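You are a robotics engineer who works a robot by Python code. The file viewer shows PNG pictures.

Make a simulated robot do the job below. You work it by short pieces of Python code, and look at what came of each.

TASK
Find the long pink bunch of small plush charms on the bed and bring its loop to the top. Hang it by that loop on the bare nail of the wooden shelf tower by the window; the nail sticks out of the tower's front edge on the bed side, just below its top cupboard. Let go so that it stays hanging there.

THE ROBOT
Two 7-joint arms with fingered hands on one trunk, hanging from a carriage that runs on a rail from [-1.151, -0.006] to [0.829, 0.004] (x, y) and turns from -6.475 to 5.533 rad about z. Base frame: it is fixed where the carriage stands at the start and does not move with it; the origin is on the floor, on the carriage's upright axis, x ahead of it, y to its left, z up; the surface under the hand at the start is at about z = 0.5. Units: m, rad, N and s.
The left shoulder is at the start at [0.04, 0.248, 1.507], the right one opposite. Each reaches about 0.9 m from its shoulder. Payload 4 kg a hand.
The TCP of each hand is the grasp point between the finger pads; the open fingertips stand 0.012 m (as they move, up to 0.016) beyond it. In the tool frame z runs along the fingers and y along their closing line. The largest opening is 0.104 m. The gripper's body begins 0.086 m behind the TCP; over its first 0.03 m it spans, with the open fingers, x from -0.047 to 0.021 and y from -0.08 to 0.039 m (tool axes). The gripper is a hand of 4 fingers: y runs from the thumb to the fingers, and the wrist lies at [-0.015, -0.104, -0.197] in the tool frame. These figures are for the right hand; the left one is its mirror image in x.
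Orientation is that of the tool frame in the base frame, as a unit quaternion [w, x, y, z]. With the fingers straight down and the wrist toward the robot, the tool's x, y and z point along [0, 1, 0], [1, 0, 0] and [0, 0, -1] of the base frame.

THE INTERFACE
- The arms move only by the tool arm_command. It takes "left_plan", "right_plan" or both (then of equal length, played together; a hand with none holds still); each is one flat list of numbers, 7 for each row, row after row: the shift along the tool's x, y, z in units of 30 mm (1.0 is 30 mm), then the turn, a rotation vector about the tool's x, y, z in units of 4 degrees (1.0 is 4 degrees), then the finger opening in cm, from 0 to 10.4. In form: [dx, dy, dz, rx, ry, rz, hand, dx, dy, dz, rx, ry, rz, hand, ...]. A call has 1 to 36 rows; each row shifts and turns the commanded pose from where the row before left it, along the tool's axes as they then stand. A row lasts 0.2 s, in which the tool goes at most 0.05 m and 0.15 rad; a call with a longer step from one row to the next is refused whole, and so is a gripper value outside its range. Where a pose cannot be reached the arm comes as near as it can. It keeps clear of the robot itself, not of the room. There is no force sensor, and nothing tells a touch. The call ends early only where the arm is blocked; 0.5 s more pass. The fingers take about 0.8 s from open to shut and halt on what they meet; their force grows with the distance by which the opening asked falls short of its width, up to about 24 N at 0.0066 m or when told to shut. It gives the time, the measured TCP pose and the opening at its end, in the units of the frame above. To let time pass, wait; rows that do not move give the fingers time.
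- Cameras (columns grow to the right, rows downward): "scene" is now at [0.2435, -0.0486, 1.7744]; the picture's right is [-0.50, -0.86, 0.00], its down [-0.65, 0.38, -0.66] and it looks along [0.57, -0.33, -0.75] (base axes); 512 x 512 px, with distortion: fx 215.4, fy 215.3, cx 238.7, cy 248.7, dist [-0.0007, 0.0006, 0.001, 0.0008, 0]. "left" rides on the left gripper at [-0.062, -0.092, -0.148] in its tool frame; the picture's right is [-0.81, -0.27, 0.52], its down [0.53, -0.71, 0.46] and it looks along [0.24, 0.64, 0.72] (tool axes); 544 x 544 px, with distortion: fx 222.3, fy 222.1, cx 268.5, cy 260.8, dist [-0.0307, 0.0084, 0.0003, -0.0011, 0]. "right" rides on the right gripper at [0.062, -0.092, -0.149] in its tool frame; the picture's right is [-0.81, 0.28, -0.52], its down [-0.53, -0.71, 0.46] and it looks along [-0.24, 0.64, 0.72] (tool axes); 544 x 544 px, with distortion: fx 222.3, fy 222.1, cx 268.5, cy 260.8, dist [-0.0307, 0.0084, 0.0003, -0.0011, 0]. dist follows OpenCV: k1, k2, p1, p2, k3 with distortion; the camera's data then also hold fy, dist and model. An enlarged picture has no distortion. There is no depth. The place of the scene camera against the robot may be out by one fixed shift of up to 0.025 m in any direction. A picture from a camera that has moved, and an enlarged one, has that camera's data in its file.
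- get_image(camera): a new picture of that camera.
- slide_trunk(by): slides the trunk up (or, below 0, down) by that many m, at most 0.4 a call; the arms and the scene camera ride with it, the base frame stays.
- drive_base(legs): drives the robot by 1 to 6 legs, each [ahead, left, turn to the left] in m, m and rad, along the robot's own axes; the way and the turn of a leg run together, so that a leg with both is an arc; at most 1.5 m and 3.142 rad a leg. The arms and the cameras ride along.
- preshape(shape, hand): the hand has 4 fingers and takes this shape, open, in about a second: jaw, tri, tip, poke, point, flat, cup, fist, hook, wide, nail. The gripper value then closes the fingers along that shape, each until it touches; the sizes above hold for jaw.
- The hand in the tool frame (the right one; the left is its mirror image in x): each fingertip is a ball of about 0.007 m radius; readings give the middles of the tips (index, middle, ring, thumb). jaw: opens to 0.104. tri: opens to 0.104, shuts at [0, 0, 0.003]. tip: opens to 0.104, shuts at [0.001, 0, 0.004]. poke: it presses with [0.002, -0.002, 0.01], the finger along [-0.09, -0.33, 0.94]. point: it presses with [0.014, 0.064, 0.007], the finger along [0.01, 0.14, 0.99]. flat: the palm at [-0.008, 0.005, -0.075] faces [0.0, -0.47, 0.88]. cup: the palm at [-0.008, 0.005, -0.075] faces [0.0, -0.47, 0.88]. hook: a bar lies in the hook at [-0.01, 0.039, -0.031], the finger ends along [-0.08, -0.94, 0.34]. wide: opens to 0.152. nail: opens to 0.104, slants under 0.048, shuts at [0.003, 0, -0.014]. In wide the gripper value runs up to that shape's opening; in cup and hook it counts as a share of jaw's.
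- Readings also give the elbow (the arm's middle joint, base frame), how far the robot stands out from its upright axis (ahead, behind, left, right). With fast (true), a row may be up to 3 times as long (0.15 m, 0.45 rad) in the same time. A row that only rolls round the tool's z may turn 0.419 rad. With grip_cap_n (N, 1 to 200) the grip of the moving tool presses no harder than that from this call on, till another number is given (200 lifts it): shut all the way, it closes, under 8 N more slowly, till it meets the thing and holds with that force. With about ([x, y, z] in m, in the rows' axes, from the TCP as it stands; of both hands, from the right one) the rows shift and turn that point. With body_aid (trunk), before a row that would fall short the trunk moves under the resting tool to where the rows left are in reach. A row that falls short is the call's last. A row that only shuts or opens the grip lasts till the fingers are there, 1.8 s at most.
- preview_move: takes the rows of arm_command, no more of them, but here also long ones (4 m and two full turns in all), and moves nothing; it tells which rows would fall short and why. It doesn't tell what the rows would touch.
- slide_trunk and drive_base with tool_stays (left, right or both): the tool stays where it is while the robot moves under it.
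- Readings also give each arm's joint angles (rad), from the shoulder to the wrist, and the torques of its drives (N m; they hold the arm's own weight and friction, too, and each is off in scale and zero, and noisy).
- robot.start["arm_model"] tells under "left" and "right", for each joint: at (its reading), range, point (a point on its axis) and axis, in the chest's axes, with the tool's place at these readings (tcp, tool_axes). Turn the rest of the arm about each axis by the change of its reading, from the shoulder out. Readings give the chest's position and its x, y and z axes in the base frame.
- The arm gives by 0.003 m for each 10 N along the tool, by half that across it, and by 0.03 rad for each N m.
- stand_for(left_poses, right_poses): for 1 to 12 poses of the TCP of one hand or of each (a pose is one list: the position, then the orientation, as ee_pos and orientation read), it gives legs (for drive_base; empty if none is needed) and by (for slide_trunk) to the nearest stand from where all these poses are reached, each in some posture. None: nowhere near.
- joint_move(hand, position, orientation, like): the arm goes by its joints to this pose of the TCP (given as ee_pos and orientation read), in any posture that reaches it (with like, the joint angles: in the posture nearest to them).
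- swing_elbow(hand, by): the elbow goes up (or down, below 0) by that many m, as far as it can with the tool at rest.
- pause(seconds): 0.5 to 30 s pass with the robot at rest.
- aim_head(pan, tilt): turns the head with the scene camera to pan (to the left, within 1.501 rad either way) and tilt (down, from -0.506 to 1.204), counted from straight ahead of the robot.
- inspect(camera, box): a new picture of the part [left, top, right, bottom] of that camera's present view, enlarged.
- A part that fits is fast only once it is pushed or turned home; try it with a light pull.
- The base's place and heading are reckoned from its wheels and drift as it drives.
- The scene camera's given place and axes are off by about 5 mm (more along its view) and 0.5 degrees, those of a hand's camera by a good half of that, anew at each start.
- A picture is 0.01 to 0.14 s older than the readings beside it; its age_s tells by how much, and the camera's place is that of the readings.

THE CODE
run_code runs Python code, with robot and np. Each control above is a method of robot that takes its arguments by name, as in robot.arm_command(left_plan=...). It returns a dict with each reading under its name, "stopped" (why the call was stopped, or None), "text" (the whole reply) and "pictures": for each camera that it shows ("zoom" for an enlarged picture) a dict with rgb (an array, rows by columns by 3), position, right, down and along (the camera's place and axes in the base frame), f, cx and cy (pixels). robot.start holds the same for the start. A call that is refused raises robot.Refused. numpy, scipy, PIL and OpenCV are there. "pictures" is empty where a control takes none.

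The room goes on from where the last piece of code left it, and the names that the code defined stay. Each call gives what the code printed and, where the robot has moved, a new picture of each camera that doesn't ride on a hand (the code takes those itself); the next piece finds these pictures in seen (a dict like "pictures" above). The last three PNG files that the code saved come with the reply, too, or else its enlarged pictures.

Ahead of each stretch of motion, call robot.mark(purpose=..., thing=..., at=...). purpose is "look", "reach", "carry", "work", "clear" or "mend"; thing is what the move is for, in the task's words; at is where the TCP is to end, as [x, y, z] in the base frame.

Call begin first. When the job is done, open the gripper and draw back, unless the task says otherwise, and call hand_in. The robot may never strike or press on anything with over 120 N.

Request:
begin()

```text
The code runs in /workdir/runs/start0.
time: 0.0
left_ee_pos: [0.4551, -0.0642, 1.8088]
left_orientation: [0.001, 0.707, 0.707, 0.0]
left_width: 0.1036
left_shape: jaw
left_fingertips: [[-0.0062, 0.0575, 0.0041], [0.0111, 0.0591, 0.0052], [0.0284, 0.0611, 0.0003], [-0.0004, -0.0595, 0.0015]]
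left_joint angles: [2.548, -0.113, -1.48, 0.684, -1.398, 1.855, -2.302]
left_joint torques: [13.32, 7.39, 4.23, -4.74, -0.55, -0.54, 0.05]
left_elbow: [0.2162, 0.1818, 1.7728]
right_ee_pos: [0.3301, -0.4154, 1.7711]
right_orientation: [0.0, 0.707, 0.707, 0.0]
right_width: 0.1038
right_shape: jaw
right_fingertips: [[0.0064, 0.0578, 0.0023], [-0.0113, 0.0585, 0.0032], [-0.027, 0.0586, -0.0005], [-0.0002, -0.0587, 0.0017]]
right_joint angles: [0.293, 2.164, 0.616, 1.534, -1.014, 1.758, -2.84]
right_joint torques: [3.23, 11.16, 5.11, -4.19, 0.02, -0.83, -0.01]
right_elbow: [0.0067, -0.5073, 1.7036]
trunk travel left (down, up): [-0.629, 0.134]
robot x, y, heading: [-0.0015, 0.0024, 0.0]
stands out: [0.531, 0.094, 0.311, 0.584]
chest position: [-0.0003, 0.0002, 1.5081]
chest axes: [[1.0, 0.0, 0.0], [0.0, 1.0, 0.0], [0.0, 0.0, 1.0]]
head pan, tilt: [-0.527, 0.855]
at 0 s; pictures: scene
```

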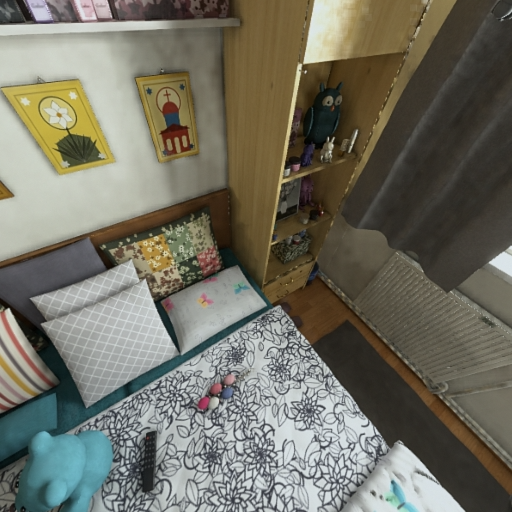

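```python
import numpy as np, json
from PIL import Image
print({k:(v if k not in('pictures','text') else None) for k,v in robot.start.items()})
p=robot.start['pictures']['scene']
print({k:v for k,v in p.items() if k!='rgb'})
z1=robot.inspect(camera='scene',box=[180,345,270,435])
z2=robot.inspect(camera='scene',box=[260,30,350,120])
print(z1['text'])
for z in (z1,z2):
    print({k:(v if k!='rgb' else v.shape) for k,v in z['pictures']['zoom'].items()})
```

```text
{'stopped': None, 'text': None, 'time': 0.0, 'left_ee_pos': [0.4551, -0.0642, 1.8088], 'left_orientation': [0.001, 0.707, 0.707, 0.0], 'left_width': 0.1036, 'left_shape': 'jaw', 'left_fingertips': [[-0.0062, 0.0575, 0.0041], [0.0111, 0.0591, 0.0052], [0.0284, 0.0611, 0.0003], [-0.0004, -0.0595, 0.0015]], 'left_joint angles': [2.548, -0.113, -1.48, 0.684, -1.398, 1.855, -2.302], 'left_joint torques': [13.32, 7.39, 4.23, -4.74, -0.55, -0.54, 0.05], 'left_elbow': [0.2162, 0.1818, 1.7728], 'right_ee_pos': [0.3301, -0.4154, 1.7711], 'right_orientation': [0.0, 0.707, 0.707, 0.0], 'right_width': 0.1038, 'right_shape': 'jaw', 'right_fingertips': [[0.0064, 0.0578, 0.0023], [-0.0113, 0.0585, 0.0032], [-0.027, 0.0586, -0.0005], [-0.0002, -0.0587, 0.0017]], 'right_joint angles': [0.293, 2.164, 0.616, 1.534, -1.014, 1.758, -2.84], 'right_joint torques': [3.23, 11.16, 5.11, -4.19, 0.02, -0.83, -0.01], 'right_elbow': [0.0067, -0.5073, 1.7036], 'trunk travel left (down, up)': [-0.629, 0.134], 'robot x, y, heading': [-0.0015, 0.0024, 0.0], 'stands out': [0.531, 0.094, 0.311, 0.584], 'chest position': [-0.0003, 0.0002, 1.5081], 'chest axes': [[1.0, 0.0, 0.0], [0.0, 1.0, 0.0], [0.0, 0.0, 1.0]], 'head pan, tilt': [-0.527, 0.855], 'pictures': None, 'arm_model': {'left': {'at': [2.54766, -0.11362, -1.47934, 0.68399, -1.39714, 1.85598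, -2.30244], 'range': [[-1.15192, 2.96706], [-0.40143, 2.56563], [-2.56563, 2.56563], [0.03491, 2.51327], [-2.86234, 2.86234], [-2.00713, 2.00713], [-3.00197, 3.00197]], 'point': [[0.04, 0.1765, 0.0], [0.04, 0.2483, 0.0], [0.0941, 0.2372, 0.0802], [0.2162, 0.1811, 0.2659], [0.2689, 0.1222, 0.3517], [0.3509, -0.0482, 0.4978], [0.384, -0.0482, 0.4539]], 'axis': [[0.0, -1.0, 0.0], [-0.8287, 0.0, 0.5597], [-0.5561, 0.1133, -0.8234], [0.8195, -0.0908, -0.5659], [-0.3432, 0.7131, -0.6114], [0.5937, 0.6691, 0.4471], [-0.6019, 0.0005, 0.7985]], 'slides': [False, False, False, False, False, False, False], 'tcp': [0.4554, -0.0634, 0.3006], 'tool_axes': [[-0.0008, 1.0, -0.0012], [1.0, 0.0008, 0.0001], [0.0001, -0.0012, -1.0]]}, 'right': {'at': [0.29234, 2.16456, 0.61628, 1.53414, -1.01404, 1.7579, -2.83913], 'range': [[-1.15192, 2.96706], [-0.40143, 2.56563], [-2.56563, 2.56563], [0.03491, 2.51327], [-2.86234, 2.86234], [-2.00713, 2.00713], [-3.00197, 3.00197]], 'point': [[0.04, -0.1765, 0.0], [0.04, -0.2483, 0.0], [0.0243, -0.3289, 0.0522], [0.0075, -0.5073, 0.1952], [0.0734, -0.5002, 0.2911], [0.2257, -0.4302, 0.4616], [0.2588, -0.4301, 0.4176]], 'axis': [[0.0, -1.0, 0.0], [-0.9576, 0.0, -0.2882], [-0.1612, -0.8288, 0.5357], [-0.7484, 0.4566, 0.4811], [0.637, 0.2928, 0.7131], [-0.2386, 0.9545, -0.1787], [0.6018, 0.0009, -0.7987]], 'slides': [False, False, False, False, False, False, False], 'tcp': [0.3301, -0.415, 0.2643], 'tool_axes': [[-0.0007, 1.0, 0.0006], [1.0, 0.0007, -0.0001], [-0.0001, 0.0006, -1.0]]}}}
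{'position': array([ 0.2435, -0.0486,  1.7744]), 'right': array([-0.503 , -0.8643,  0.    ]), 'down': array([-0.6523,  0.3796, -0.656 ]), 'along': array([ 0.567 , -0.33  , -0.7548]), 'f': 215.4, 'cx': 238.7, 'cy': 248.7, 'fy': 215.3, 'dist': array([-0.0007,  0.0006,  0.001 ,  0.0008,  0.    ]), 'model': 'radial', 'age_s': 0.034}
5.69 times; it has an f, cx and cy of its own
{'position': array([ 0.2435, -0.0486,  1.7744]), 'right': array([-0.503 , -0.8643,  0.    ]), 'down': array([-0.6523,  0.3796, -0.656 ]), 'along': array([ 0.567 , -0.33  , -0.7548]), 'f': 1226.2, 'cx': 334.4, 'cy': -547.3, 'age_s': 0.034, 'rgb': (512, 512, 3)}
{'position': array([ 0.2435, -0.0486,  1.7744]), 'right': array([-0.503 , -0.8643,  0.    ]), 'down': array([-0.6523,  0.3796, -0.656 ]), 'along': array([ 0.567 , -0.33  , -0.7548]), 'f': 1219.1, 'cx': -118.7, 'cy': 1241.7, 'age_s': 0.034, 'rgb': (512, 512, 3)}
at 0 s; pictures: 002_zoom.png, 003_zoom.png
```

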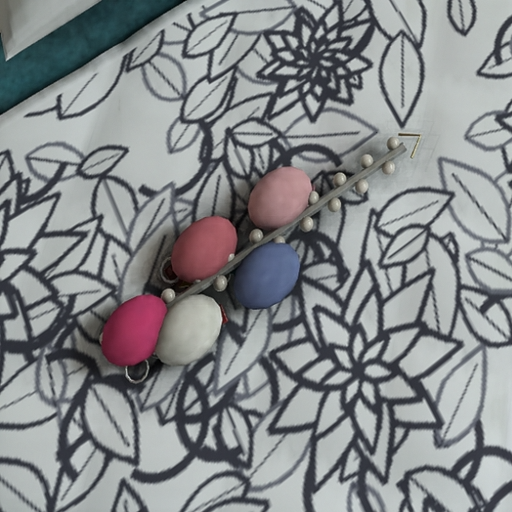

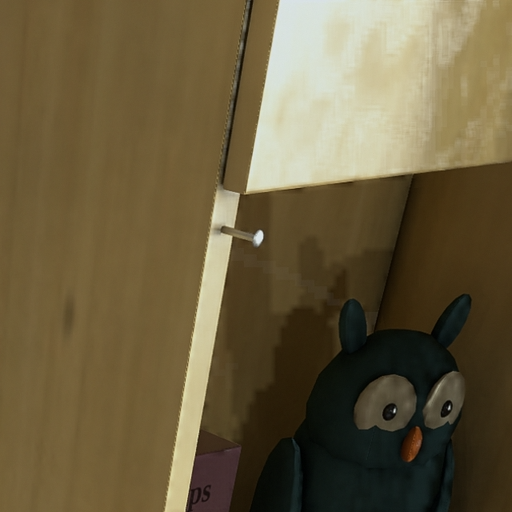

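```python
S0=robot.start['pictures']['scene']
zS_b=z1['pictures']['zoom']; zS_n=z2['pictures']['zoom']
L0=robot.get_image(camera='left')['pictures']['left']
R0=robot.get_image(camera='right')['pictures']['right']
for p in (L0,R0): print({k:(v if k!='rgb' else v.shape) for k,v in p.items()})
z3=robot.inspect(camera='scene',box=[235,355,265,385])['pictures']['zoom']
Image.fromarray(L0['rgb']).save('L0.png');Image.fromarray(R0['rgb']).save('R0.png');Image.fromarray(z3['rgb']).save('z3.png')
```

```text
{'position': array([ 0.3637, -0.1251,  1.9561]), 'right': array([-0.2727, -0.8111, -0.5174]), 'down': array([-0.7132,  0.5314, -0.4571]), 'along': array([ 0.6458,  0.2444, -0.7234]), 'f': 222.3, 'cx': 268.5, 'cy': 260.8, 'fy': 222.1, 'dist': array([-0.0307,  0.0084,  0.0003, -0.0011,  0.    ]), 'model': 'radial', 'age_s': 0.016, 'rgb': (544, 544, 3)}
{'position': array([ 0.2376, -0.3526,  1.921 ]), 'right': array([ 0.276 , -0.8111,  0.5157]), 'down': array([-0.7132, -0.5326, -0.4557]), 'along': array([ 0.6443, -0.242 , -0.7255]), 'f': 222.3, 'cx': 268.5, 'cy': 260.8, 'fy': 222.1, 'dist': array([-0.0307,  0.0084,  0.0003, -0.0011,  0.    ]), 'model': 'radial', 'age_s': 0.037, 'rgb': (544, 544, 3)}
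at 0 s; pictures: L0.png, R0.png, z3.png
```

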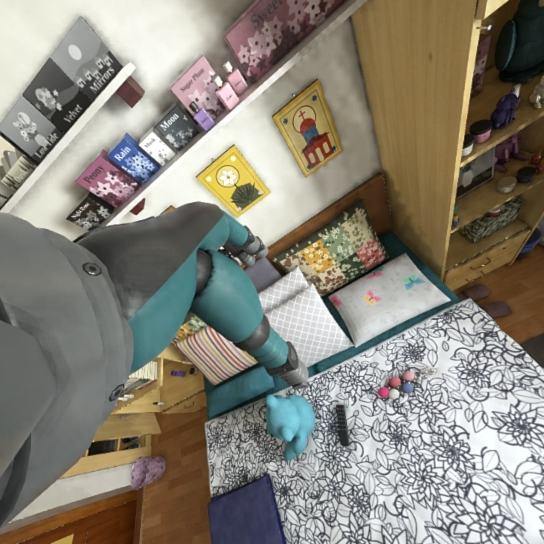

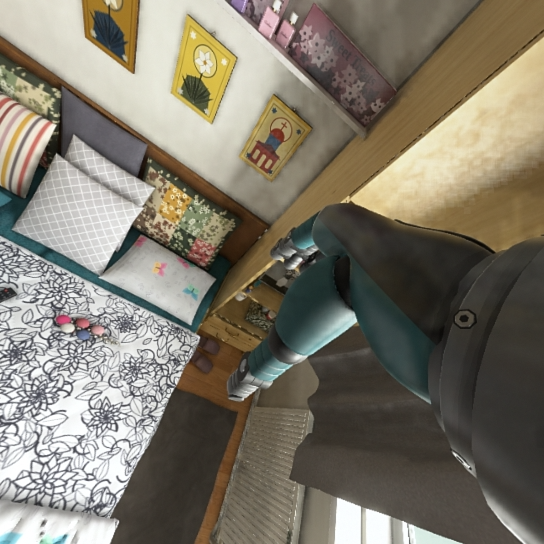

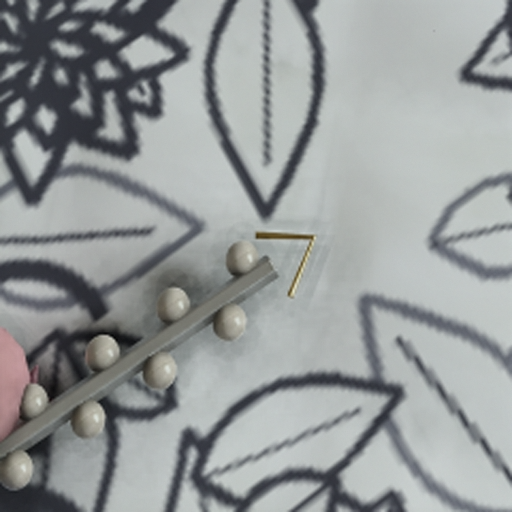

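```python
zL=robot.inspect(camera='left',box=[360,335,450,425])['pictures']['zoom']
zR=robot.inspect(camera='right',box=[45,290,135,380])['pictures']['zoom']
zR2=robot.inspect(camera='right',box=[98,325,128,355])['pictures']['zoom']
Image.fromarray(zL['rgb']).save('a.png');Image.fromarray(zR['rgb']).save('b.png');Image.fromarray(zR2['rgb']).save('c.png')
print(zL['rgb'].shape)
```

```text
(544, 544, 3)
at 0 s; pictures: a.png, b.png, c.png
```

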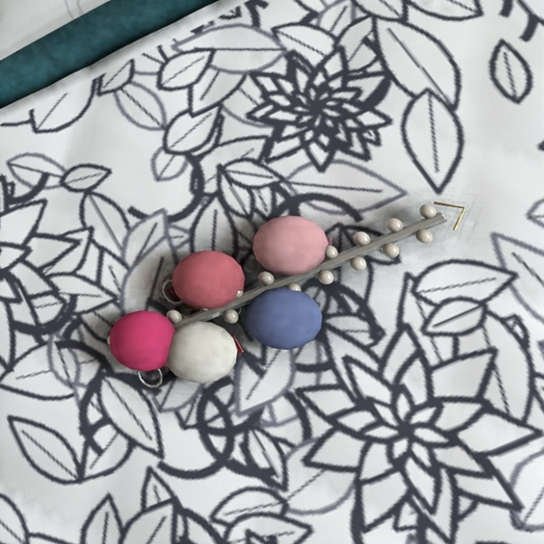

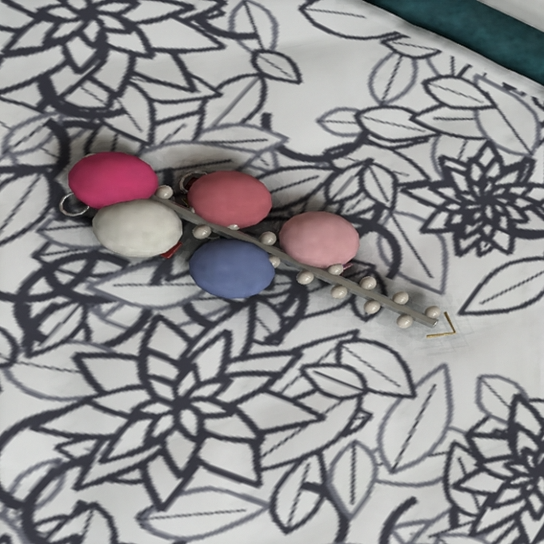

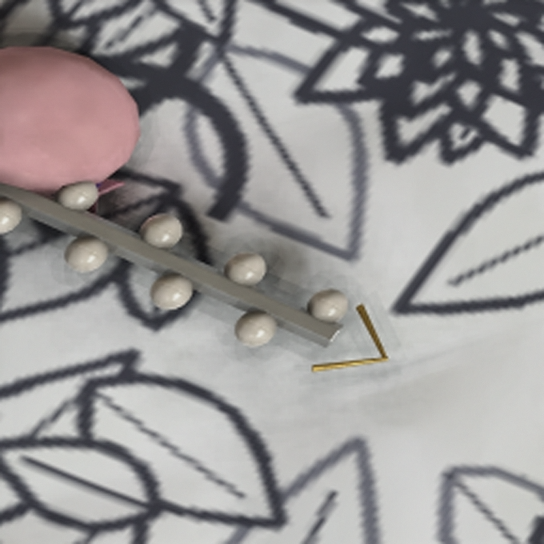

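```python
import cv2
def ray(p,uv):
    u,v=uv
    if 'dist' in p:
        K=np.array([[p['f'],0,p['cx']],[0,p.get('fy',p['f']),p['cy']],[0,0,1]])
        x,y=cv2.undistortPoints(np.array([[[u,v]]],float),K,np.array(p['dist']))[0,0]
    else:
        x=(u-p['cx'])/p['f'];y=(v-p['cy'])/p['f']
    d=p['along']+x*p['right']+y*p['down']
    return np.array(p['position']),d/np.linalg.norm(d)
def tri(*obs):
    A=np.zeros((3,3));b=np.zeros(3);rs=[ray(p,uv) for p,uv in obs]
    for o,d in rs:
        M=np.eye(3)-np.outer(d,d);A+=M;b+=M@o
    X=np.linalg.solve(A,b)
    return X,[round(float(np.linalg.norm(np.cross(X-o,d))),4) for o,d in rs]
def proj(p,X):
    X=np.asarray(X,float)-p['position']
    c=np.array([X@p['right'],X@p['down'],X@p['along']])
    if 'dist' in p:
        K=np.array([[p['f'],0,p['cx']],[0,p.get('fy',p['f']),p['cy']],[0,0,1]])
        return cv2.projectPoints(c[None],np.zeros(3),np.zeros(3),K,np.array(p['dist']))[0][0,0]
    return np.array([p['cx']+p['f']*c[0]/c[2],p['cy']+p['f']*c[1]/c[2]])
def onz(p,uv,z):
    o,d=ray(p,uv);return o+d*(z-o[2])/d[2]
np.set_printoptions(precision=4,suppress=True)
pts={'apex':[(419,135),(465,208),(455,331)],
'endA':[(399,135),(435,204),(446,313)],
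'endB':[(411,155),(454,230),(426,336)],
'strandtip':[(404,146),(443,217),(435,323)],
'pink':[(280,198),(290,245),(320,239)],
'blue':[(266,276),(283,318),(232,269)],
'rose':[(204,249),(208,280),(230,200)],
'white':[(189,329),(202,351),(136,229)],
'magenta':[(135,329),(142,341),(112,180)],
'bead0':[(168,295),(175,316),(164,191)],
'bead_top':[(394,143),(428,211),(433,313)],
'bead_top2':[(389,168),(424,236),(404,321)],
'leaftip':[(402,125),(441,191),(459,311)],
'flower':[(358,371),(405,430),(178,403)],
}
for k,v in pts.items():
    X,e=tri((zS_b,v[0]),(zL,v[1]),(zR,v[2]));X2,e2=tri((zL,v[1]),(zR,v[2]))
    print(k,X,e,X2,e2)
```

```text
apex [ 0.4384 -0.2473  0.5379] [0.008, 0.0092, 0.0046] [ 0.4389 -0.2479  0.5726] [0.0051, 0.0051]
endA [ 0.4486 -0.2318  0.532 ] [0.0081, 0.0087, 0.0044] [ 0.4496 -0.2323  0.5609] [0.0048, 0.0048]
endB [ 0.4272 -0.231   0.542 ] [0.0071, 0.0089, 0.0043] [ 0.4284 -0.2314  0.567 ] [0.0056, 0.0056]
strandtip [ 0.438  -0.2302  0.5379] [0.0081, 0.009, 0.0044] [ 0.4391 -0.2307  0.5668] [0.0052, 0.0052]
pink [ 0.4594 -0.1152  0.5359] [0.0088, 0.0099, 0.0049] [ 0.4599 -0.1187  0.5693] [0.0056, 0.0056]
blue [ 0.4152 -0.0778  0.5331] [0.0086, 0.0102, 0.0048] [ 0.4168 -0.082   0.5649] [0.006, 0.006]
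rose [ 0.4589 -0.041   0.5338] [0.0085, 0.0101, 0.0049] [ 0.4593 -0.0462  0.567 ] [0.0059, 0.0059]
white [ 0.4136 -0.006   0.5423] [0.0086, 0.0114, 0.0053] [ 0.4151 -0.0121  0.5751] [0.0072, 0.0072]
magenta [0.4362 0.033  0.5423] [0.0087, 0.0101, 0.0048] [0.4375 0.0269 0.5723] [0.006, 0.006]
bead0 [ 0.4437 -0.0012  0.5423] [0.009, 0.0105, 0.005] [ 0.4443 -0.0081  0.5786] [0.006, 0.006]
bead_top [ 0.4451 -0.2238  0.5349] [0.0081, 0.0094, 0.0046] [ 0.4463 -0.2243  0.5616] [0.0056, 0.0056]
bead_top2 [ 0.4305 -0.2093  0.5374] [0.0085, 0.0097, 0.0046] [ 0.4321 -0.2102  0.5654] [0.0057, 0.0057]
leaftip [ 0.4547 -0.24    0.5302] [0.0085, 0.0103, 0.005] [ 0.4544 -0.2409  0.5693] [0.0058, 0.0058]
flower [ 0.3213 -0.112   0.5273] [0.0089, 0.0107, 0.0046] [ 0.3253 -0.1148  0.5534] [0.0064, 0.0064]
at 0 s; pictures: none, as the robot has not moved
```

```python
zLn=robot.inspect(camera='left',box=[440,0,530,90])['pictures']['zoom']
zRn=robot.inspect(camera='right',box=[270,160,390,280])['pictures']['zoom']
zSn2=robot.inspect(camera='scene',box=[288,55,318,85])['pictures']['zoom']
Image.fromarray(zLn['rgb']).save('a.png');Image.fromarray(zRn['rgb']).save('b.png');Image.fromarray(zSn2['rgb']).save('c.png')
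```

```text
at 0 s; pictures: a.png, b.png, c.png
```

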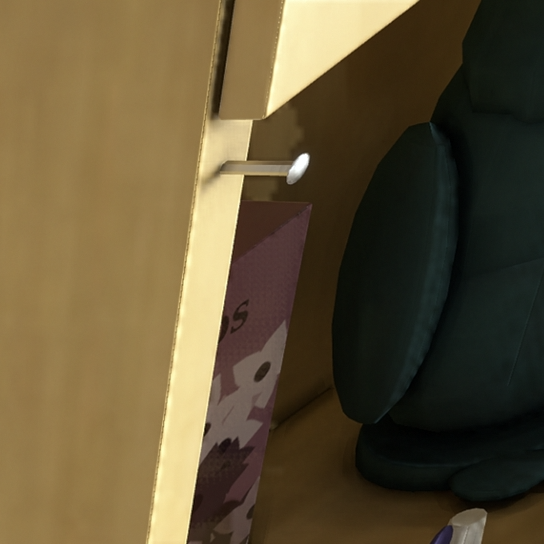

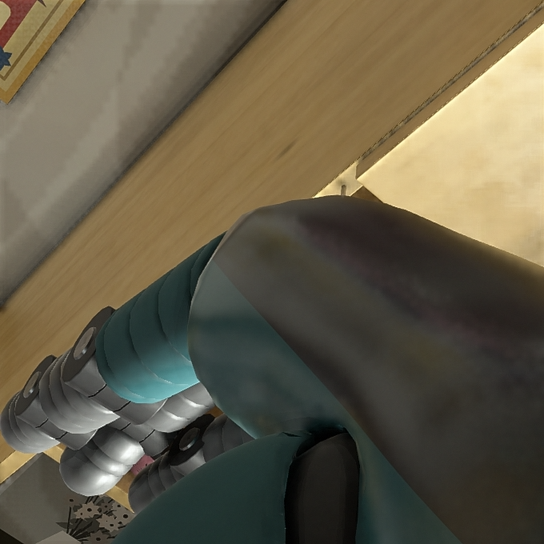

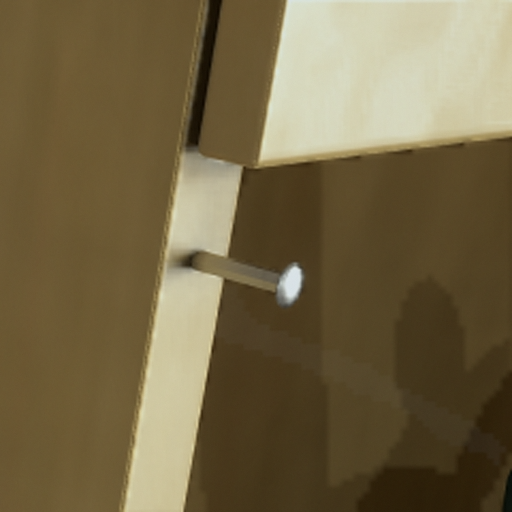

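```python
print('root',tri((zSn2,(195,260)),(zLn,(222,167)),(zRn,(344,187))))
print('root LR',tri((zLn,(222,167)),(zRn,(344,187))))
print('root SL',tri((zSn2,(195,260)),(zLn,(222,167))))
print('root SR',tri((zSn2,(195,260)),(zRn,(344,187))))
print('head SL',tri((zSn2,(290,284)),(zLn,(298,168))))
print('door corner front',tri((zSn2,(257,167)),(zLn,(266,119))), tri((zSn2,(257,167)),(zLn,(266,119)),(zRn,(357,181))))
print('door corner back',tri((zSn2,(198,153)),(zLn,(219,119))))
# tower front edge at bed level etc.
for uv in [(262,288),(232,248),(300,318),(345,322)]:
    print(uv,onz(S0,uv,0.5),onz(S0,uv,0.0))
print('painting',tri((S0,(188,71)),(L0,(318,79)),(R0,(312,124))))
print('painting',tri((S0,(198,154)),(L0,(342,150)),(R0,(270,180))))
print('painting',tri((S0,(136,77)),(L0,(273,115)),(R0,(275,95))))
```

```text
root (array([ 0.8598, -0.6083,  1.6418]), [0.0035, 0.0029, 0.0009])
root LR (array([ 0.8658, -0.6101,  1.6396]), [0.0005, 0.0005])
root SL (array([ 0.862 , -0.6107,  1.6404]), [0.0032, 0.0032])
root SR (array([ 0.854 , -0.6063,  1.6435]), [0.0017, 0.0017])
head SL (array([ 0.8344, -0.6106,  1.6407]), [0.0033, 0.0033])
door corner front (array([ 0.8412, -0.6034,  1.6577]), [0.0032, 0.0032]) (array([ 0.8411, -0.603 ,  1.6583]), [0.0034, 0.0031, 0.001])
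door corner back (array([ 0.8582, -0.6036,  1.6576]), [0.0031, 0.0031])
(262, 288) [ 0.8172 -0.5648  0.5   ] [ 1.0423 -0.7673  0.    ]
(232, 248) [ 1.2336 -0.5639  0.5   ] [ 1.6221 -0.7661  0.    ]
(300, 318) [ 0.5265 -0.6473  0.5   ] [ 0.6375 -0.8821  0.    ]
(345, 322) [ 0.3708 -0.8657  0.5   ] [ 0.4208 -1.1863  0.    ]
painting (array([ 1.2777, -0.4196,  1.6029]), [0.0069, 0.004, 0.01])
painting (array([ 1.3045, -0.4215,  1.264 ]), [0.009, 0.0099, 0.0071])
painting (array([ 1.3163, -0.2291,  1.5897]), [0.003, 0.0038, 0.0021])
at 0 s; pictures: none, as the robot has not moved
```

```python
from scipy.spatial.transform import Rotation as Rot, Slerp
from scipy.optimize import least_squares
AM=robot.start['arm_model']
def q2R(q): return Rot.from_quat([q[1],q[2],q[3],q[0]]).as_matrix()
def R2q(R):
    x,y,z,w=Rot.from_matrix(R).as_quat();return [float(w),float(x),float(y),float(z)]
def fk(h,q,full=False):
    m=AM[h];R=np.eye(3);t=np.zeros(3);P=[]
    for i in range(7):
        a=np.array(m['axis'][i]);a=a/np.linalg.norm(a);p=np.array(m['point'][i])
        P.append(R@p+t)
        Ri=Rot.from_rotvec(a*(q[i]-m['at'][i])).as_matrix()
        t=R@(p-Ri@p)+t;R=R@Ri
    T=np.array(m['tool_axes']).T
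    if full: return R@np.array(m['tcp'])+t,R@T,np.array(P)
    return R@np.array(m['tcp'])+t,R@T
def Rz(a): return Rot.from_rotvec([0,0,a]).as_matrix()
def ik(h,p,R,q0,w=0.02):
    rg=np.array(AM[h]['range'])
    def f(q):
        pp,RR=fk(h,q)
        return np.r_[(pp-p)*10,Rot.from_matrix(RR@R.T).as_rotvec()*2,w*(q-q0)]
    s=least_squares(f,np.clip(q0,rg[:,0]+1e-3,rg[:,1]-1e-3),bounds=(rg[:,0],rg[:,1]))
    return s.x,np.linalg.norm(s.fun[:6])
Rpick=np.array([[0,-1,0],[-1,0,0],[0,0,-1.]]).T
Rhang=np.array([[0,0,1],[0,-1,0],[1,0,0.]]).T
ppick=np.array([0.438,-0.185,0.52]);phang=np.array([0.84,-0.61,1.585])
print(robot.stand_for(right_poses=[list(ppick)+R2q(Rpick)])['text'])
print(robot.stand_for(right_poses=[list(phang)+R2q(Rhang)])['text'])
print(robot.stand_for(right_poses=[list(ppick)+R2q(Rpick),list(phang)+R2q(Rhang)])['text'])
rng=np.random.default_rng(0)
rg=np.array(AM['right']['range'])
def sols(p,R,xc,th,zc,n=14):
    pc=Rz(-th)@(p-np.array([xc,0,zc]));Rc=Rz(-th)@R;out=[]
    for i in range(n):
        q0=rng.uniform(rg[:,0],rg[:,1]);q,e=ik('right',pc,Rc,q0,0.001)
        if e<0.01: out.append(q)
    return out
for xc,th in [(0,0),(0.3,-0.6),(0.45,-0.9)]:
    print(xc,th)
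    for q in sols(ppick,Rpick,xc,th,1.2,8): print('  pick',q.round(2))
    for q in sols(phang,Rhang,xc,th,1.55,8): print('  hang',q.round(2))
```

```text
legs: []
by: -0.6
legs: [[0.1452, 0.0007, 0.0]]
by: 0.0
legs: [[0.2952, 0.0015, 0.0]]
by: -0.3
0 0
  hang [ 1.76  0.75 -1.99  0.71  0.19 -0.57 -3.  ]
  hang [ 1.5   0.05  1.31  0.71  2.45  0.15 -2.19]
  hang [ 1.21  0.49 -0.14  0.71 -0.49 -0.49  2.32]
  hang [ 1.28  0.64 -0.63  0.71 -0.29 -0.55  2.61]
  hang [ 1.26  0.23  0.54  0.71 -0.74 -0.35  1.82]
  hang [ 1.21  0.5  -0.18  0.71  2.67  0.5  -0.8 ]
  hang [ 1.94  0.22  2.57  0.71  0.8  -0.29 -1.88]
0.3 -0.6
  pick [ 0.13  0.07 -0.97  1.16  0.35 -1.8  -2.85]
  pick [ 1.04 -0.12 -2.57  1.16 -1.21  1.01  0.64]
  pick [-0.18 -0.4  -0.17  1.16  2.51  1.72 -0.23]
  pick [-0.18 -0.4  -0.17  1.16 -0.63 -1.72  2.91]
  pick [ 0.18  0.1  -1.06  1.16  0.44 -1.78 -2.8 ]
  pick [-0.18 -0.4  -0.17  1.16 -0.63 -1.72  2.91]
  hang [ 1.33  0.71 -1.17  1.54  0.01 -0.83  2.84]
  hang [ 1.09  0.6  -0.82  1.54 -0.03 -0.83  2.56]
0.45 -0.9
  pick [-0.44 -0.15 -0.43  1.44 -0.58 -1.71  2.78]
  pick [-0.3   0.07 -0.7   1.44 -0.25 -1.81  3.  ]
  hang [ 1.17  0.63 -1.    1.74  0.1  -0.78  2.62]
at 0 s; pictures: scene
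```

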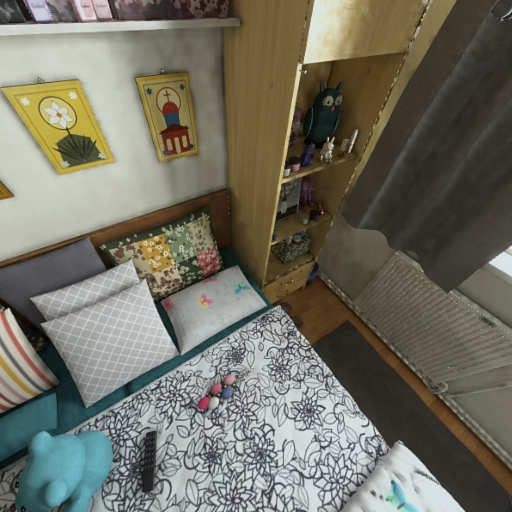

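```python
def rod(a,t):
    K=np.array([[0,-a[2],a[1]],[a[2],0,-a[0]],[-a[1],a[0],0]]);return np.eye(3)+np.sin(t)*K+(1-np.cos(t))*K@K
_M={h:dict(a=np.array([np.array(a)/np.linalg.norm(a) for a in AM[h]['axis']]),p=np.array(AM[h]['point']),at=np.array(AM[h]['at']),T=np.array(AM[h]['tool_axes']).T,tcp=np.array(AM[h]['tcp']),rg=np.array(AM[h]['range'])) for h in('left','right')}
def fkJ(h,q):
    m=_M[h];R=np.eye(3);t=np.zeros(3);P=np.zeros((7,3));A=np.zeros((7,3))
    for i in range(7):
        p=m['p'][i];P[i]=R@p+t;A[i]=R@m['a'][i]
        Ri=rod(m['a'][i],q[i]-m['at'][i]);t=R@(p-Ri@p)+t;R=R@Ri
    x=R@m['tcp']+t
    return x,R@m['T'],np.vstack([np.cross(A,x-P).T,A.T]),P
def track(h,q,p,R,it=6,k=0.05):
    rg=_M[h]['rg'];mid=rg.mean(1);half=(rg[:,1]-rg[:,0])/2
    for i in range(it):
        x,RR,J,P=fkJ(h,q)
        e=np.r_[p-x,Rot.from_matrix(R@RR.T).as_rotvec()]
        Jp=J.T@np.linalg.inv(J@J.T+1e-4*np.eye(6))
        u=(q-mid)/half
        dq=Jp@e+(np.eye(7)-Jp@J)@(-k*u**3*(i<it-2))
        s=np.abs(dq).max()
        if s>0.4:dq*=0.4/s
        q=np.clip(q+dq,rg[:,0],rg[:,1])
    x,RR,J,P=fkJ(h,q)
    return q,np.linalg.norm(np.r_[p-x,0.2*Rot.from_matrix(R@RR.T).as_rotvec()])
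def toC(p,R,xc,th,zc): return Rz(-th)@(np.array(p)-np.array([xc,0,zc])),Rz(-th)@R
qs=np.array(robot.start['right_joint angles'])
ps,Rs=fk('right',qs)
for xc,th in [(0.3,0),(0.3,-0.6),(0.5,-0.8),(0.6,-1.2),(0.7,-1.2),(0.75,-1.57)]:
  for zc in (1.1,1.2):
    p1,R1=toC(ppick+[0,0,0.1],Rpick,xc,th,zc)
    a=np.arctan2(R1[1,1],R1[0,1])%(2*np.pi)
    for ang in (a,a-2*np.pi):
        q=qs.copy();em=0;tr=0
        for s in np.linspace(0,1,40)[1:]:
            qn,e=track('right',q,ps+(p1-ps)*s+np.array([0.15,0,0])*np.sin(np.pi*s),Rz(ang*s)@Rs);em=max(em,e);tr+=np.abs(qn-q).sum();q=qn
        q,e=track('right',q,*toC(ppick,Rpick,xc,th,zc),it=15)
        qp=q.copy();em2=0;tr2=0
        sl=Slerp([0,1],Rot.from_matrix([Rpick,Rhang]))
        for s in np.linspace(0,1,40)[1:]:
            pp=ppick+(phang-ppick)*s
            qn,e2=track('right',q,*toC(pp,sl(s).as_matrix(),xc,th,zc+(1.5-zc)*s));em2=max(em2,e2);tr2+=np.abs(qn-q).sum();q=qn
        print(xc,th,zc,round(ang,2),'e',round(em,3),round(e,3),'tr',round(tr,1),qp.round(2),'| e',round(em2,3),round(tr2,1),q.round(2))
```

```text
0.3 0 1.1 3.14 e 0.572 0.695 tr 5.3 [-1.15  2.01  1.13  2.15 -0.65  0.95 -3.  ] | e 0.68 6.3 [-0.94  2.57 -0.51  2.36 -2.31  1.76 -3.  ]
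0.3 0 1.1 -3.14 e 0.159 0.281 tr 9.5 [-1.15  2.57  0.39  2.16 -1.44  0.48  1.33] | e 0.255 8.2 [ 0.49  2.06 -0.57  2.05 -2.86  0.86  0.29]
0.3 0 1.2 3.14 e 0.67 0.793 tr 5.1 [-1.15  2.01  1.15  2.1  -0.54  0.97 -3.  ] | e 0.763 6.6 [-0.94  2.57 -0.51  2.36 -2.31  1.76 -3.  ]
0.3 0 1.2 -3.14 e 0.281 0.402 tr 10.0 [-1.15  2.57  0.35  2.04 -1.58  0.38  1.41] | e 0.374 8.2 [ 0.46  2.08 -0.56  2.05 -2.86  0.85  0.32]
0.3 -0.6 1.1 3.74 e 0.619 0.724 tr 6.0 [-1.15  2.34  1.4   2.14 -0.88  0.91 -3.  ] | e 0.748 5.9 [-1.15  2.57 -0.07  1.81 -2.32  2.01 -3.  ]
0.3 -0.6 1.1 -2.54 e 0.257 0.355 tr 9.3 [-1.15  2.57  0.67  2.02 -1.38  0.89  1.04] | e 0.337 5.5 [-0.91  2.57  0.79  1.52 -2.86  0.73  0.45]
0.3 -0.6 1.2 3.74 e 0.705 0.823 tr 5.8 [-1.15  2.29  1.43  2.16 -0.79  0.84 -3.  ] | e 0.808 6.2 [-1.15  2.57 -0.07  1.81 -2.32  2.01 -3.  ]
0.3 -0.6 1.2 -2.54 e 0.356 0.461 tr 9.9 [-1.15  2.57  0.59  1.95 -1.52  0.77  1.11] | e 0.439 5.3 [-0.91  2.57  0.79  1.52 -2.86  0.73  0.46]
0.5 -0.8 1.1 3.94 e 0.621 0.736 tr 6.3 [-1.15  2.25  1.07  2.19 -1.    0.92 -3.  ] | e 0.766 6.9 [-1.15  2.57  0.12  1.97 -2.18  2.01 -3.  ]
0.5 -0.8 1.1 -2.34 e 0.248 0.354 tr 9.9 [-1.15  2.57  0.51  2.36 -1.94  0.96  1.41] | e 0.334 6.2 [-0.81  2.23  0.86  1.97 -2.86  0.73  0.34]
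0.5 -0.8 1.2 3.94 e 0.724 0.859 tr 5.7 [-1.15  2.15  1.2   2.14 -0.75  0.95 -3.  ] | e 0.858 7.5 [-1.15  2.57  0.12  1.97 -2.18  2.01 -3.  ]
0.5 -0.8 1.2 -2.34 e 0.355 0.466 tr 10.5 [-1.15  2.57  0.45  2.26 -2.11  0.92  1.51] | e 0.443 6.0 [-0.81  2.23  0.86  1.97 -2.86  0.73  0.34]
0.6 -1.2 1.1 4.34 e 0.656 0.708 tr 6.9 [-1.15  2.54  0.78  2.15 -1.31  0.9  -3.  ] | e 0.444 13.6 [-1.15  2.43  1.33  1.82 -2.86  0.52  0.13]
0.6 -1.2 1.1 -1.94 e 0.245 0.355 tr 9.6 [-1.15  2.57  0.45  2.4  -2.12  1.21  1.19] | e 0.337 5.8 [-1.15  2.43  1.33  1.82 -2.86  0.52  0.13]
0.6 -1.2 1.2 4.34 e 0.743 0.472 tr 10.6 [-1.15  2.57  0.39  2.31 -2.29  1.19  1.32] | e 0.45 5.8 [-1.15  2.43  1.33  1.82 -2.86  0.52  0.13]
0.6 -1.2 1.2 -1.94 e 0.356 0.471 tr 10.2 [-1.15  2.57  0.39  2.3  -2.28  1.19  1.29] | e 0.45 5.8 [-1.15  2.43  1.33  1.82 -2.86  0.52  0.13]
0.7 -1.2 1.1 4.34 e 0.638 0.479 tr 7.7 [-1.15  2.14  0.42  2.47 -2.74  1.24 -1.  ] | e 0.434 11.7 [-1.15  2.13  1.33  2.01 -2.86  0.41  0.01]
0.7 -1.2 1.1 -1.94 e 0.247 0.347 tr 10.0 [-1.15  2.57  0.23  2.46 -2.39  1.26  1.21] | e 0.326 7.0 [-1.15  2.13  1.33  2.01 -2.86  0.41  0.01]
0.7 -1.2 1.2 4.34 e 0.713 0.469 tr 14.2 [-1.15  2.57  0.21  2.35 -2.5   1.25  1.3 ] | e 0.445 6.6 [-1.15  2.12  1.33  2.01 -2.86  0.41  0.01]
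0.7 -1.2 1.2 -1.94 e 0.348 0.469 tr 10.8 [-1.15  2.57  0.21  2.35 -2.5   1.25  1.3 ] | e 0.445 6.6 [-1.15  2.12  1.33  2.01 -2.86  0.41  0.01]
0.75 -1.57 1.1 4.71 e 0.675 0.306 tr 14.5 [-1.15  2.57  0.26  2.32 -2.38  1.3   0.74] | e 0.285 5.7 [-1.15  2.52  1.48  1.75 -2.86  0.2  -0.04]
0.75 -1.57 1.1 -1.57 e 0.174 0.306 tr 9.4 [-1.15  2.57  0.26  2.32 -2.38  1.3   0.74] | e 0.285 5.7 [-1.15  2.52  1.48  1.75 -2.86  0.2  -0.04]
0.75 -1.57 1.2 4.71 e 0.731 0.436 tr 15.0 [-1.15  2.57  0.24  2.21 -2.49  1.29  0.86] | e 0.413 5.6 [-1.15  2.52  1.48  1.75 -2.86  0.2  -0.04]
0.75 -1.57 1.2 -1.57 e 0.307 0.436 tr 10.1 [-1.15  2.57  0.24  2.21 -2.49  1.29  0.86] | e 0.413 5.6 [-1.15  2.52  1.48  1.75 -2.86  0.2  -0.04]
at 0 s; pictures: none, as the robot has not moved
```

```python
x0,T0,J0,P0=fkJ('right',np.zeros(7));A0=J0[3:].T
print(A0.round(3));print(P0.round(3));print(x0,T0.round(3))
```

```text
[[ 0. -1.  0.]
 [-1.  0.  0.]
 [ 0.  0. -1.]
 [ 0. -1.  0.]
 [ 0. -0. -1.]
 [ 0. -1.  0.]
 [-0. -0. -1.]]
[[ 0.04  -0.176  0.   ]
 [ 0.04  -0.248  0.   ]
 [ 0.04  -0.248 -0.097]
 [ 0.071 -0.248 -0.324]
 [ 0.04  -0.248 -0.437]
 [ 0.04  -0.248 -0.676]
 [ 0.04  -0.248 -0.731]]
[ 0.0047 -0.2335 -0.8964] [[ 0.     0.799 -0.602]
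 [ 1.    -0.     0.   ]
 [-0.    -0.602 -0.799]]
at 0 s; pictures: none, as the robot has not moved
```

```python
Sh=P0[1].copy();El0=P0[3].copy();W0=P0[5].copy()
Wt=T0.T@(W0-x0)
rg=_M['right']['rg']
def wrap(a): return (a+np.pi)%(2*np.pi)-np.pi
_q4=np.linspace(0.0,2.6,400)
_w4=np.array([El0-Sh+rod(np.array([0,-1.,0]),t)@(W0-El0) for t in _q4]);_d4=np.linalg.norm(_w4,axis=1)
_i0=_d4.argmax()
def aik(p,R,phis=np.linspace(-np.pi,np.pi,73)[:-1]):
    W=p+R@Wt-Sh;d=np.linalg.norm(W)
    if d>_d4.max() or d<_d4[-1]: return []
    q4=np.interp(-d,-_d4[_i0:],_q4[_i0:])
    R4=rod(np.array([0,-1.,0]),q4);w=El0-Sh+R4@(W0-El0)
    u0=w/np.linalg.norm(w);e0=(El0-Sh)-u0*((El0-Sh)@u0);e0/=np.linalg.norm(e0)
    B0=np.array([u0,e0,np.cross(u0,e0)]).T
    u=W/d;ref=np.array([0,-1.,-0.3]);ref=ref-u*(ref@u);ref/=np.linalg.norm(ref)
    out=[]
    for ph in phis:
        e=rod(u,ph)@ref
        Rsh=np.array([u,e,np.cross(u,e)]).T@B0.T
        a,b,c=Rot.from_matrix(Rsh).as_euler('YXZ')
        Rw=(Rsh@R4).T@R@T0.T
        aa,bb,cc=Rot.from_matrix(Rw).as_euler('ZYZ')
        for si,s in enumerate([(a,b,c),(a+np.pi,np.pi-b,c+np.pi)]):
            for wi,ww in enumerate([(aa,bb,cc),(aa+np.pi,-bb,cc+np.pi)]):
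                q=wrap(np.r_[-np.array(s),q4,-np.array(ww)])
                m=np.min(np.r_[q-rg[:,0],rg[:,1]-q])
                if m>0: out.append((ph,si,wi,m,q,Sh+Rsh@(El0-Sh)))
    return out
import warnings;warnings.filterwarnings('ignore')
for xc,th,zc in [(0.3,0,1.1),(0.3,-0.6,1.1),(0.5,-0.8,1.15),(0.6,-1.2,1.15),(0.75,-1.57,1.15)]:
    print('==',xc,th)
    for nm,p,R,z in (('pick',ppick,Rpick,zc),('hang',phang,Rhang,1.5)):
        for o in aik(*toC(p,R,xc,th,z),phis=np.radians(np.arange(-90,91,30))):
            print(nm,round(np.degrees(o[0])),o[1],o[2],round(o[3],2),o[4].round(2),o[5].round(2))
print([ (round(np.degrees(o[0])),o[4].round(2)) for o in aik(ps,Rs) if np.abs(o[4]-qs).max()<0.1])
```

```text
== 0.3 0
pick -30 0 0 0.46 [ 0.94  0.74 -2.1   1.91  1.39 -1.08 -1.92] [ 0.24 -0.45 -0.17]
pick -30 0 1 0.46 [ 0.94  0.74 -2.1   1.91 -1.75  1.08  1.22] [ 0.24 -0.45 -0.17]
pick 0 0 0 0.54 [ 0.32  0.82 -1.38  1.91  1.1  -1.47 -2.06] [ 0.12 -0.46 -0.23]
pick 0 0 1 0.54 [ 0.32  0.82 -1.38  1.91 -2.04  1.47  1.08] [ 0.12 -0.46 -0.23]
pick 30 0 0 0.21 [-0.19  0.6  -0.75  1.91  0.76 -1.8  -2.31] [ 0.01 -0.41 -0.28]
pick 30 0 1 0.21 [-0.19  0.6  -0.75  1.91 -2.38  1.8   0.84] [ 0.01 -0.41 -0.28]
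pick 30 1 0 0.02 [ 2.95  2.54  2.39  1.91  0.76 -1.8  -2.31] [ 0.01 -0.41 -0.28]
pick 30 1 1 0.02 [ 2.95  2.54  2.39  1.91 -2.38  1.8   0.84] [ 0.01 -0.41 -0.28]
hang -60 1 0 0.32 [ 0.35  2.18 -0.53  2.05  0.16 -0.83 -2.68] [ 0.01 -0.52  0.17]
hang 0 0 0 0.46 [-0.29  1.22  0.71  2.05  0.21 -1.01  2.54] [ 0.04 -0.56 -0.1 ]
hang 0 1 0 0.11 [ 2.85  1.92 -2.43  2.05  0.21 -1.01  2.54] [ 0.04 -0.56 -0.1 ]
hang 30 0 0 0.46 [ 0.22  0.83  0.51  2.05  0.16 -1.09  2.05] [ 0.11 -0.5  -0.2 ]
hang 60 0 0 0.46 [ 0.52  0.43  0.58  2.05  0.07 -1.14  1.57] [ 0.2  -0.4  -0.24]
hang 90 0 0 0.46 [ 0.81  0.07  0.76  2.05 -0.03 -1.15  1.1 ] [ 0.29 -0.29 -0.21]
== 0.3 -0.6
pick -60 0 0 0.24 [ 1.19  0.09 -2.32  1.57  1.72 -1.19 -2.27] [ 0.33 -0.26 -0.14]
pick -60 0 1 0.24 [ 1.19  0.09 -2.32  1.57 -1.42  1.19  0.87] [ 0.33 -0.26 -0.14]
pick -30 0 0 0.47 [ 0.86  0.29 -1.9   1.57  1.33 -1.54 -2.29] [ 0.28 -0.31 -0.22]
pick -30 0 1 0.47 [ 0.86  0.29 -1.9   1.57 -1.81  1.54  0.85] [ 0.28 -0.31 -0.22]
pick 0 0 0 0.15 [ 0.46  0.32 -1.42  1.57  0.93 -1.86 -2.44] [ 0.19 -0.32 -0.28]
pick 0 0 1 0.15 [ 0.46  0.32 -1.42  1.57 -2.22  1.86  0.7 ] [ 0.19 -0.32 -0.28]
hang -60 0 0 0.09 [ 2.3   0.51 -2.47  1.52  0.24 -0.71 -2.57] [ 0.28 -0.39  0.18]
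hang 0 0 0 0.24 [ 1.43  0.71 -1.19  1.52  0.13 -0.85  2.76] [ 0.3  -0.44 -0.03]
hang 30 0 0 0.7 [ 1.08  0.47 -0.62  1.52  0.03 -0.88  2.31] [ 0.31 -0.38 -0.12]
hang 60 0 0 0.53 [ 0.93  0.13 -0.2   1.52 -0.08 -0.87  1.86] [ 0.32 -0.29 -0.17]
hang 90 0 0 0.16 [ 0.92 -0.24  0.17  1.52 -0.17 -0.83  1.4 ] [ 0.31 -0.18 -0.17]
== 0.5 -0.8
pick -60 0 0 0.07 [ 1.    0.22 -2.5   1.78  1.27 -1.13 -2.11] [ 0.3  -0.3  -0.19]
pick -60 0 1 0.07 [ 1.    0.22 -2.5   1.78 -1.87  1.13  1.03] [ 0.3  -0.3  -0.19]
pick -30 0 0 0.51 [ 0.66  0.5  -2.06  1.78  0.97 -1.48 -2.28] [ 0.21 -0.38 -0.24]
pick -30 0 1 0.51 [ 0.66  0.5  -2.06  1.78 -2.17  1.48  0.86] [ 0.21 -0.38 -0.24]
pick 0 0 0 0.25 [ 0.18  0.59 -1.49  1.78  0.6  -1.75 -2.56] [ 0.09 -0.4  -0.28]
pick 0 0 1 0.25 [ 0.18  0.59 -1.49  1.78 -2.54  1.75  0.58] [ 0.09 -0.4  -0.28]
pick 30 0 0 0.07 [-0.27  0.44 -0.95  1.78  0.16 -1.9  -2.93] [-0.02 -0.36 -0.3 ]
pick 60 0 0 0.06 [-0.56  0.13 -0.55  1.78 -0.32 -1.87  2.94] [-0.11 -0.27 -0.29]
pick 60 0 1 0.04 [-0.56  0.13 -0.55  1.78  2.82  1.87 -0.2 ] [-0.11 -0.27 -0.29]
pick 90 0 0 0.14 [-0.72 -0.26 -0.24  1.78 -0.74 -1.67  2.6 ] [-0.14 -0.16 -0.25]
pick 90 0 1 0.14 [-0.72 -0.26 -0.24  1.78  2.4   1.67 -0.54] [-0.14 -0.16 -0.25]
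hang -60 1 0 0.1 [-0.55  2.47  0.49  1.96  0.01 -0.7  -2.38] [ 0.2  -0.44  0.21]
hang 0 0 0 0.31 [ 1.29  0.97 -1.04  1.96  0.27 -0.84  2.69] [ 0.24 -0.5  -0.04]
hang 30 0 0 0.55 [ 0.85  0.64 -0.45  1.96  0.28 -0.96  2.18] [ 0.26 -0.43 -0.16]
hang 60 0 0 0.55 [ 0.71  0.2  -0.12  1.96  0.22 -1.06  1.7 ] [ 0.27 -0.31 -0.22]
hang 90 0 0 0.16 [ 0.72 -0.24  0.15  1.96  0.12 -1.13  1.24] [ 0.27 -0.17 -0.22]
== 0.6 -1.2
pick -60 0 0 0.02 [ 1.01  0.27 -2.55  1.82  1.06 -1.29 -2.34] [ 0.29 -0.32 -0.19]
pick -60 0 1 0.02 [ 1.01  0.27 -2.55  1.82 -2.08  1.29  0.8 ] [ 0.29 -0.32 -0.19]
pick -30 0 0 0.41 [ 0.67  0.57 -2.1   1.82  0.75 -1.6  -2.59] [ 0.21 -0.4  -0.24]
pick -30 0 1 0.41 [ 0.67  0.57 -2.1   1.82 -2.39  1.6   0.55] [ 0.21 -0.4  -0.24]
pick 0 0 0 0.07 [ 0.16  0.66 -1.49  1.82  0.36 -1.81 -2.93] [ 0.09 -0.42 -0.27]
pick 0 0 1 0.08 [ 0.16  0.66 -1.49  1.82 -2.78  1.81  0.21] [ 0.09 -0.42 -0.27]
pick 30 0 0 0.06 [-0.32  0.51 -0.92  1.82 -0.09 -1.86  2.95] [-0.04 -0.39 -0.29]
pick 60 0 0 0.27 [-0.62  0.18 -0.51  1.82 -0.53 -1.74  2.56] [-0.12 -0.29 -0.28]
pick 60 0 1 0.25 [-0.62  0.18 -0.51  1.82  2.61  1.74 -0.58] [-0.12 -0.29 -0.28]
pick 90 0 0 0.18 [-0.77 -0.22 -0.21  1.82 -0.88 -1.48  2.26] [-0.16 -0.17 -0.25]
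pick 90 0 1 0.18 [-0.77 -0.22 -0.21  1.82  2.26  1.48 -0.88] [-0.16 -0.17 -0.25]
hang -60 0 0 0.16 [ 2.4   0.47 -2.41  1.82 -0.24 -0.54 -2.15] [ 0.26 -0.38  0.2 ]
hang -30 0 0 0.06 [ 1.97  0.7  -1.86  1.82  0.11 -0.51 -2.95] [ 0.29 -0.44  0.1 ]
hang 0 0 0 0.39 [ 1.41  0.68 -1.19  1.82  0.39 -0.62  2.61] [ 0.31 -0.43 -0.03]
hang 0 0 1 0.11 [ 1.41  0.68 -1.19  1.82 -2.75  0.62 -0.53] [ 0.31 -0.43 -0.03]
hang 30 0 0 0.69 [ 1.01  0.42 -0.67  1.82  0.48 -0.79  2.05] [ 0.31 -0.36 -0.14]
hang 30 0 1 0.2 [ 1.01  0.42 -0.67  1.82 -2.67  0.79 -1.09] [ 0.31 -0.36 -0.14]
hang 60 0 0 0.45 [ 0.8   0.05 -0.32  1.82  0.43 -0.97  1.59] [ 0.29 -0.25 -0.2 ]
hang 60 0 1 0.15 [ 0.8   0.05 -0.32  1.82 -2.71  0.97 -1.55] [ 0.29 -0.25 -0.2 ]
hang 90 0 0 0.03 [ 0.73 -0.37 -0.02  1.82  0.3  -1.11  1.16] [ 0.26 -0.13 -0.2 ]
hang 90 0 1 0.03 [ 0.73 -0.37 -0.02  1.82 -2.84  1.11 -1.98] [ 0.26 -0.13 -0.2 ]
== 0.75 -1.57
pick -30 0 0 0.01 [ 0.81  0.77 -2.2   1.86  0.52 -1.51 -2.99] [ 0.21 -0.46 -0.19]
pick -30 0 1 0.24 [ 0.81  0.77 -2.2   1.86 -2.63  1.51  0.15] [ 0.21 -0.46 -0.19]
pick 0 0 0 0.09 [ 0.18  0.88 -1.44  1.86  0.17 -1.65  2.92] [ 0.09 -0.48 -0.22]
pick 30 0 0 0.36 [-0.36  0.68 -0.75  1.86 -0.19 -1.65  2.51] [-0.03 -0.44 -0.26]
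pick 30 1 0 0.1 [ 2.78  2.46  2.39  1.86 -0.19 -1.65  2.51] [-0.03 -0.44 -0.26]
pick 60 0 0 0.51 [-0.61  0.31 -0.33  1.86 -0.53 -1.5   2.14] [-0.12 -0.34 -0.27]
pick 60 0 1 0.25 [-0.61  0.31 -0.33  1.86  2.61  1.5  -1.01] [-0.12 -0.34 -0.27]
pick 90 0 0 0.28 [-0.69 -0.12 -0.03  1.86 -0.81 -1.25  1.81] [-0.14 -0.21 -0.27]
pick 90 0 1 0.28 [-0.69 -0.12 -0.03  1.86  2.33  1.25 -1.33] [-0.14 -0.21 -0.27]
hang -60 0 0 0.22 [ 2.32  0.38 -2.34  1.71 -0.96 -0.42 -1.5 ] [ 0.28 -0.35  0.2 ]
hang -60 0 1 0.22 [ 2.32  0.38 -2.34  1.71  2.19  0.42  1.65] [ 0.28 -0.35  0.2 ]
hang -30 0 0 0.4 [ 1.93  0.58 -1.82  1.71 -0.25 -0.17 -2.6 ] [ 0.31 -0.4   0.09]
hang 0 0 0 0.81 [ 1.44  0.56 -1.22  1.71  0.9  -0.34  2.14] [ 0.33 -0.4  -0.03]
hang 0 0 1 0.62 [ 1.44  0.56 -1.22  1.71 -2.24  0.34 -1.  ] [ 0.33 -0.4  -0.03]
hang 30 0 0 0.73 [ 1.07  0.33 -0.73  1.71  0.96 -0.65  1.66] [ 0.33 -0.33 -0.13]
hang 30 0 1 0.68 [ 1.07  0.33 -0.73  1.71 -2.18  0.65 -1.48] [ 0.33 -0.33 -0.13]
hang 60 0 0 0.39 [ 0.85 -0.02 -0.36  1.71  0.83 -0.95  1.33] [ 0.3  -0.23 -0.19]
hang 60 0 1 0.39 [ 0.85 -0.02 -0.36  1.71 -2.31  0.95 -1.81] [ 0.3  -0.23 -0.19]
[(-35, array([ 0.29,  2.16,  0.62,  1.53, -1.02,  1.76, -2.84]))]
at 0 s; pictures: none, as the robot has not moved
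```

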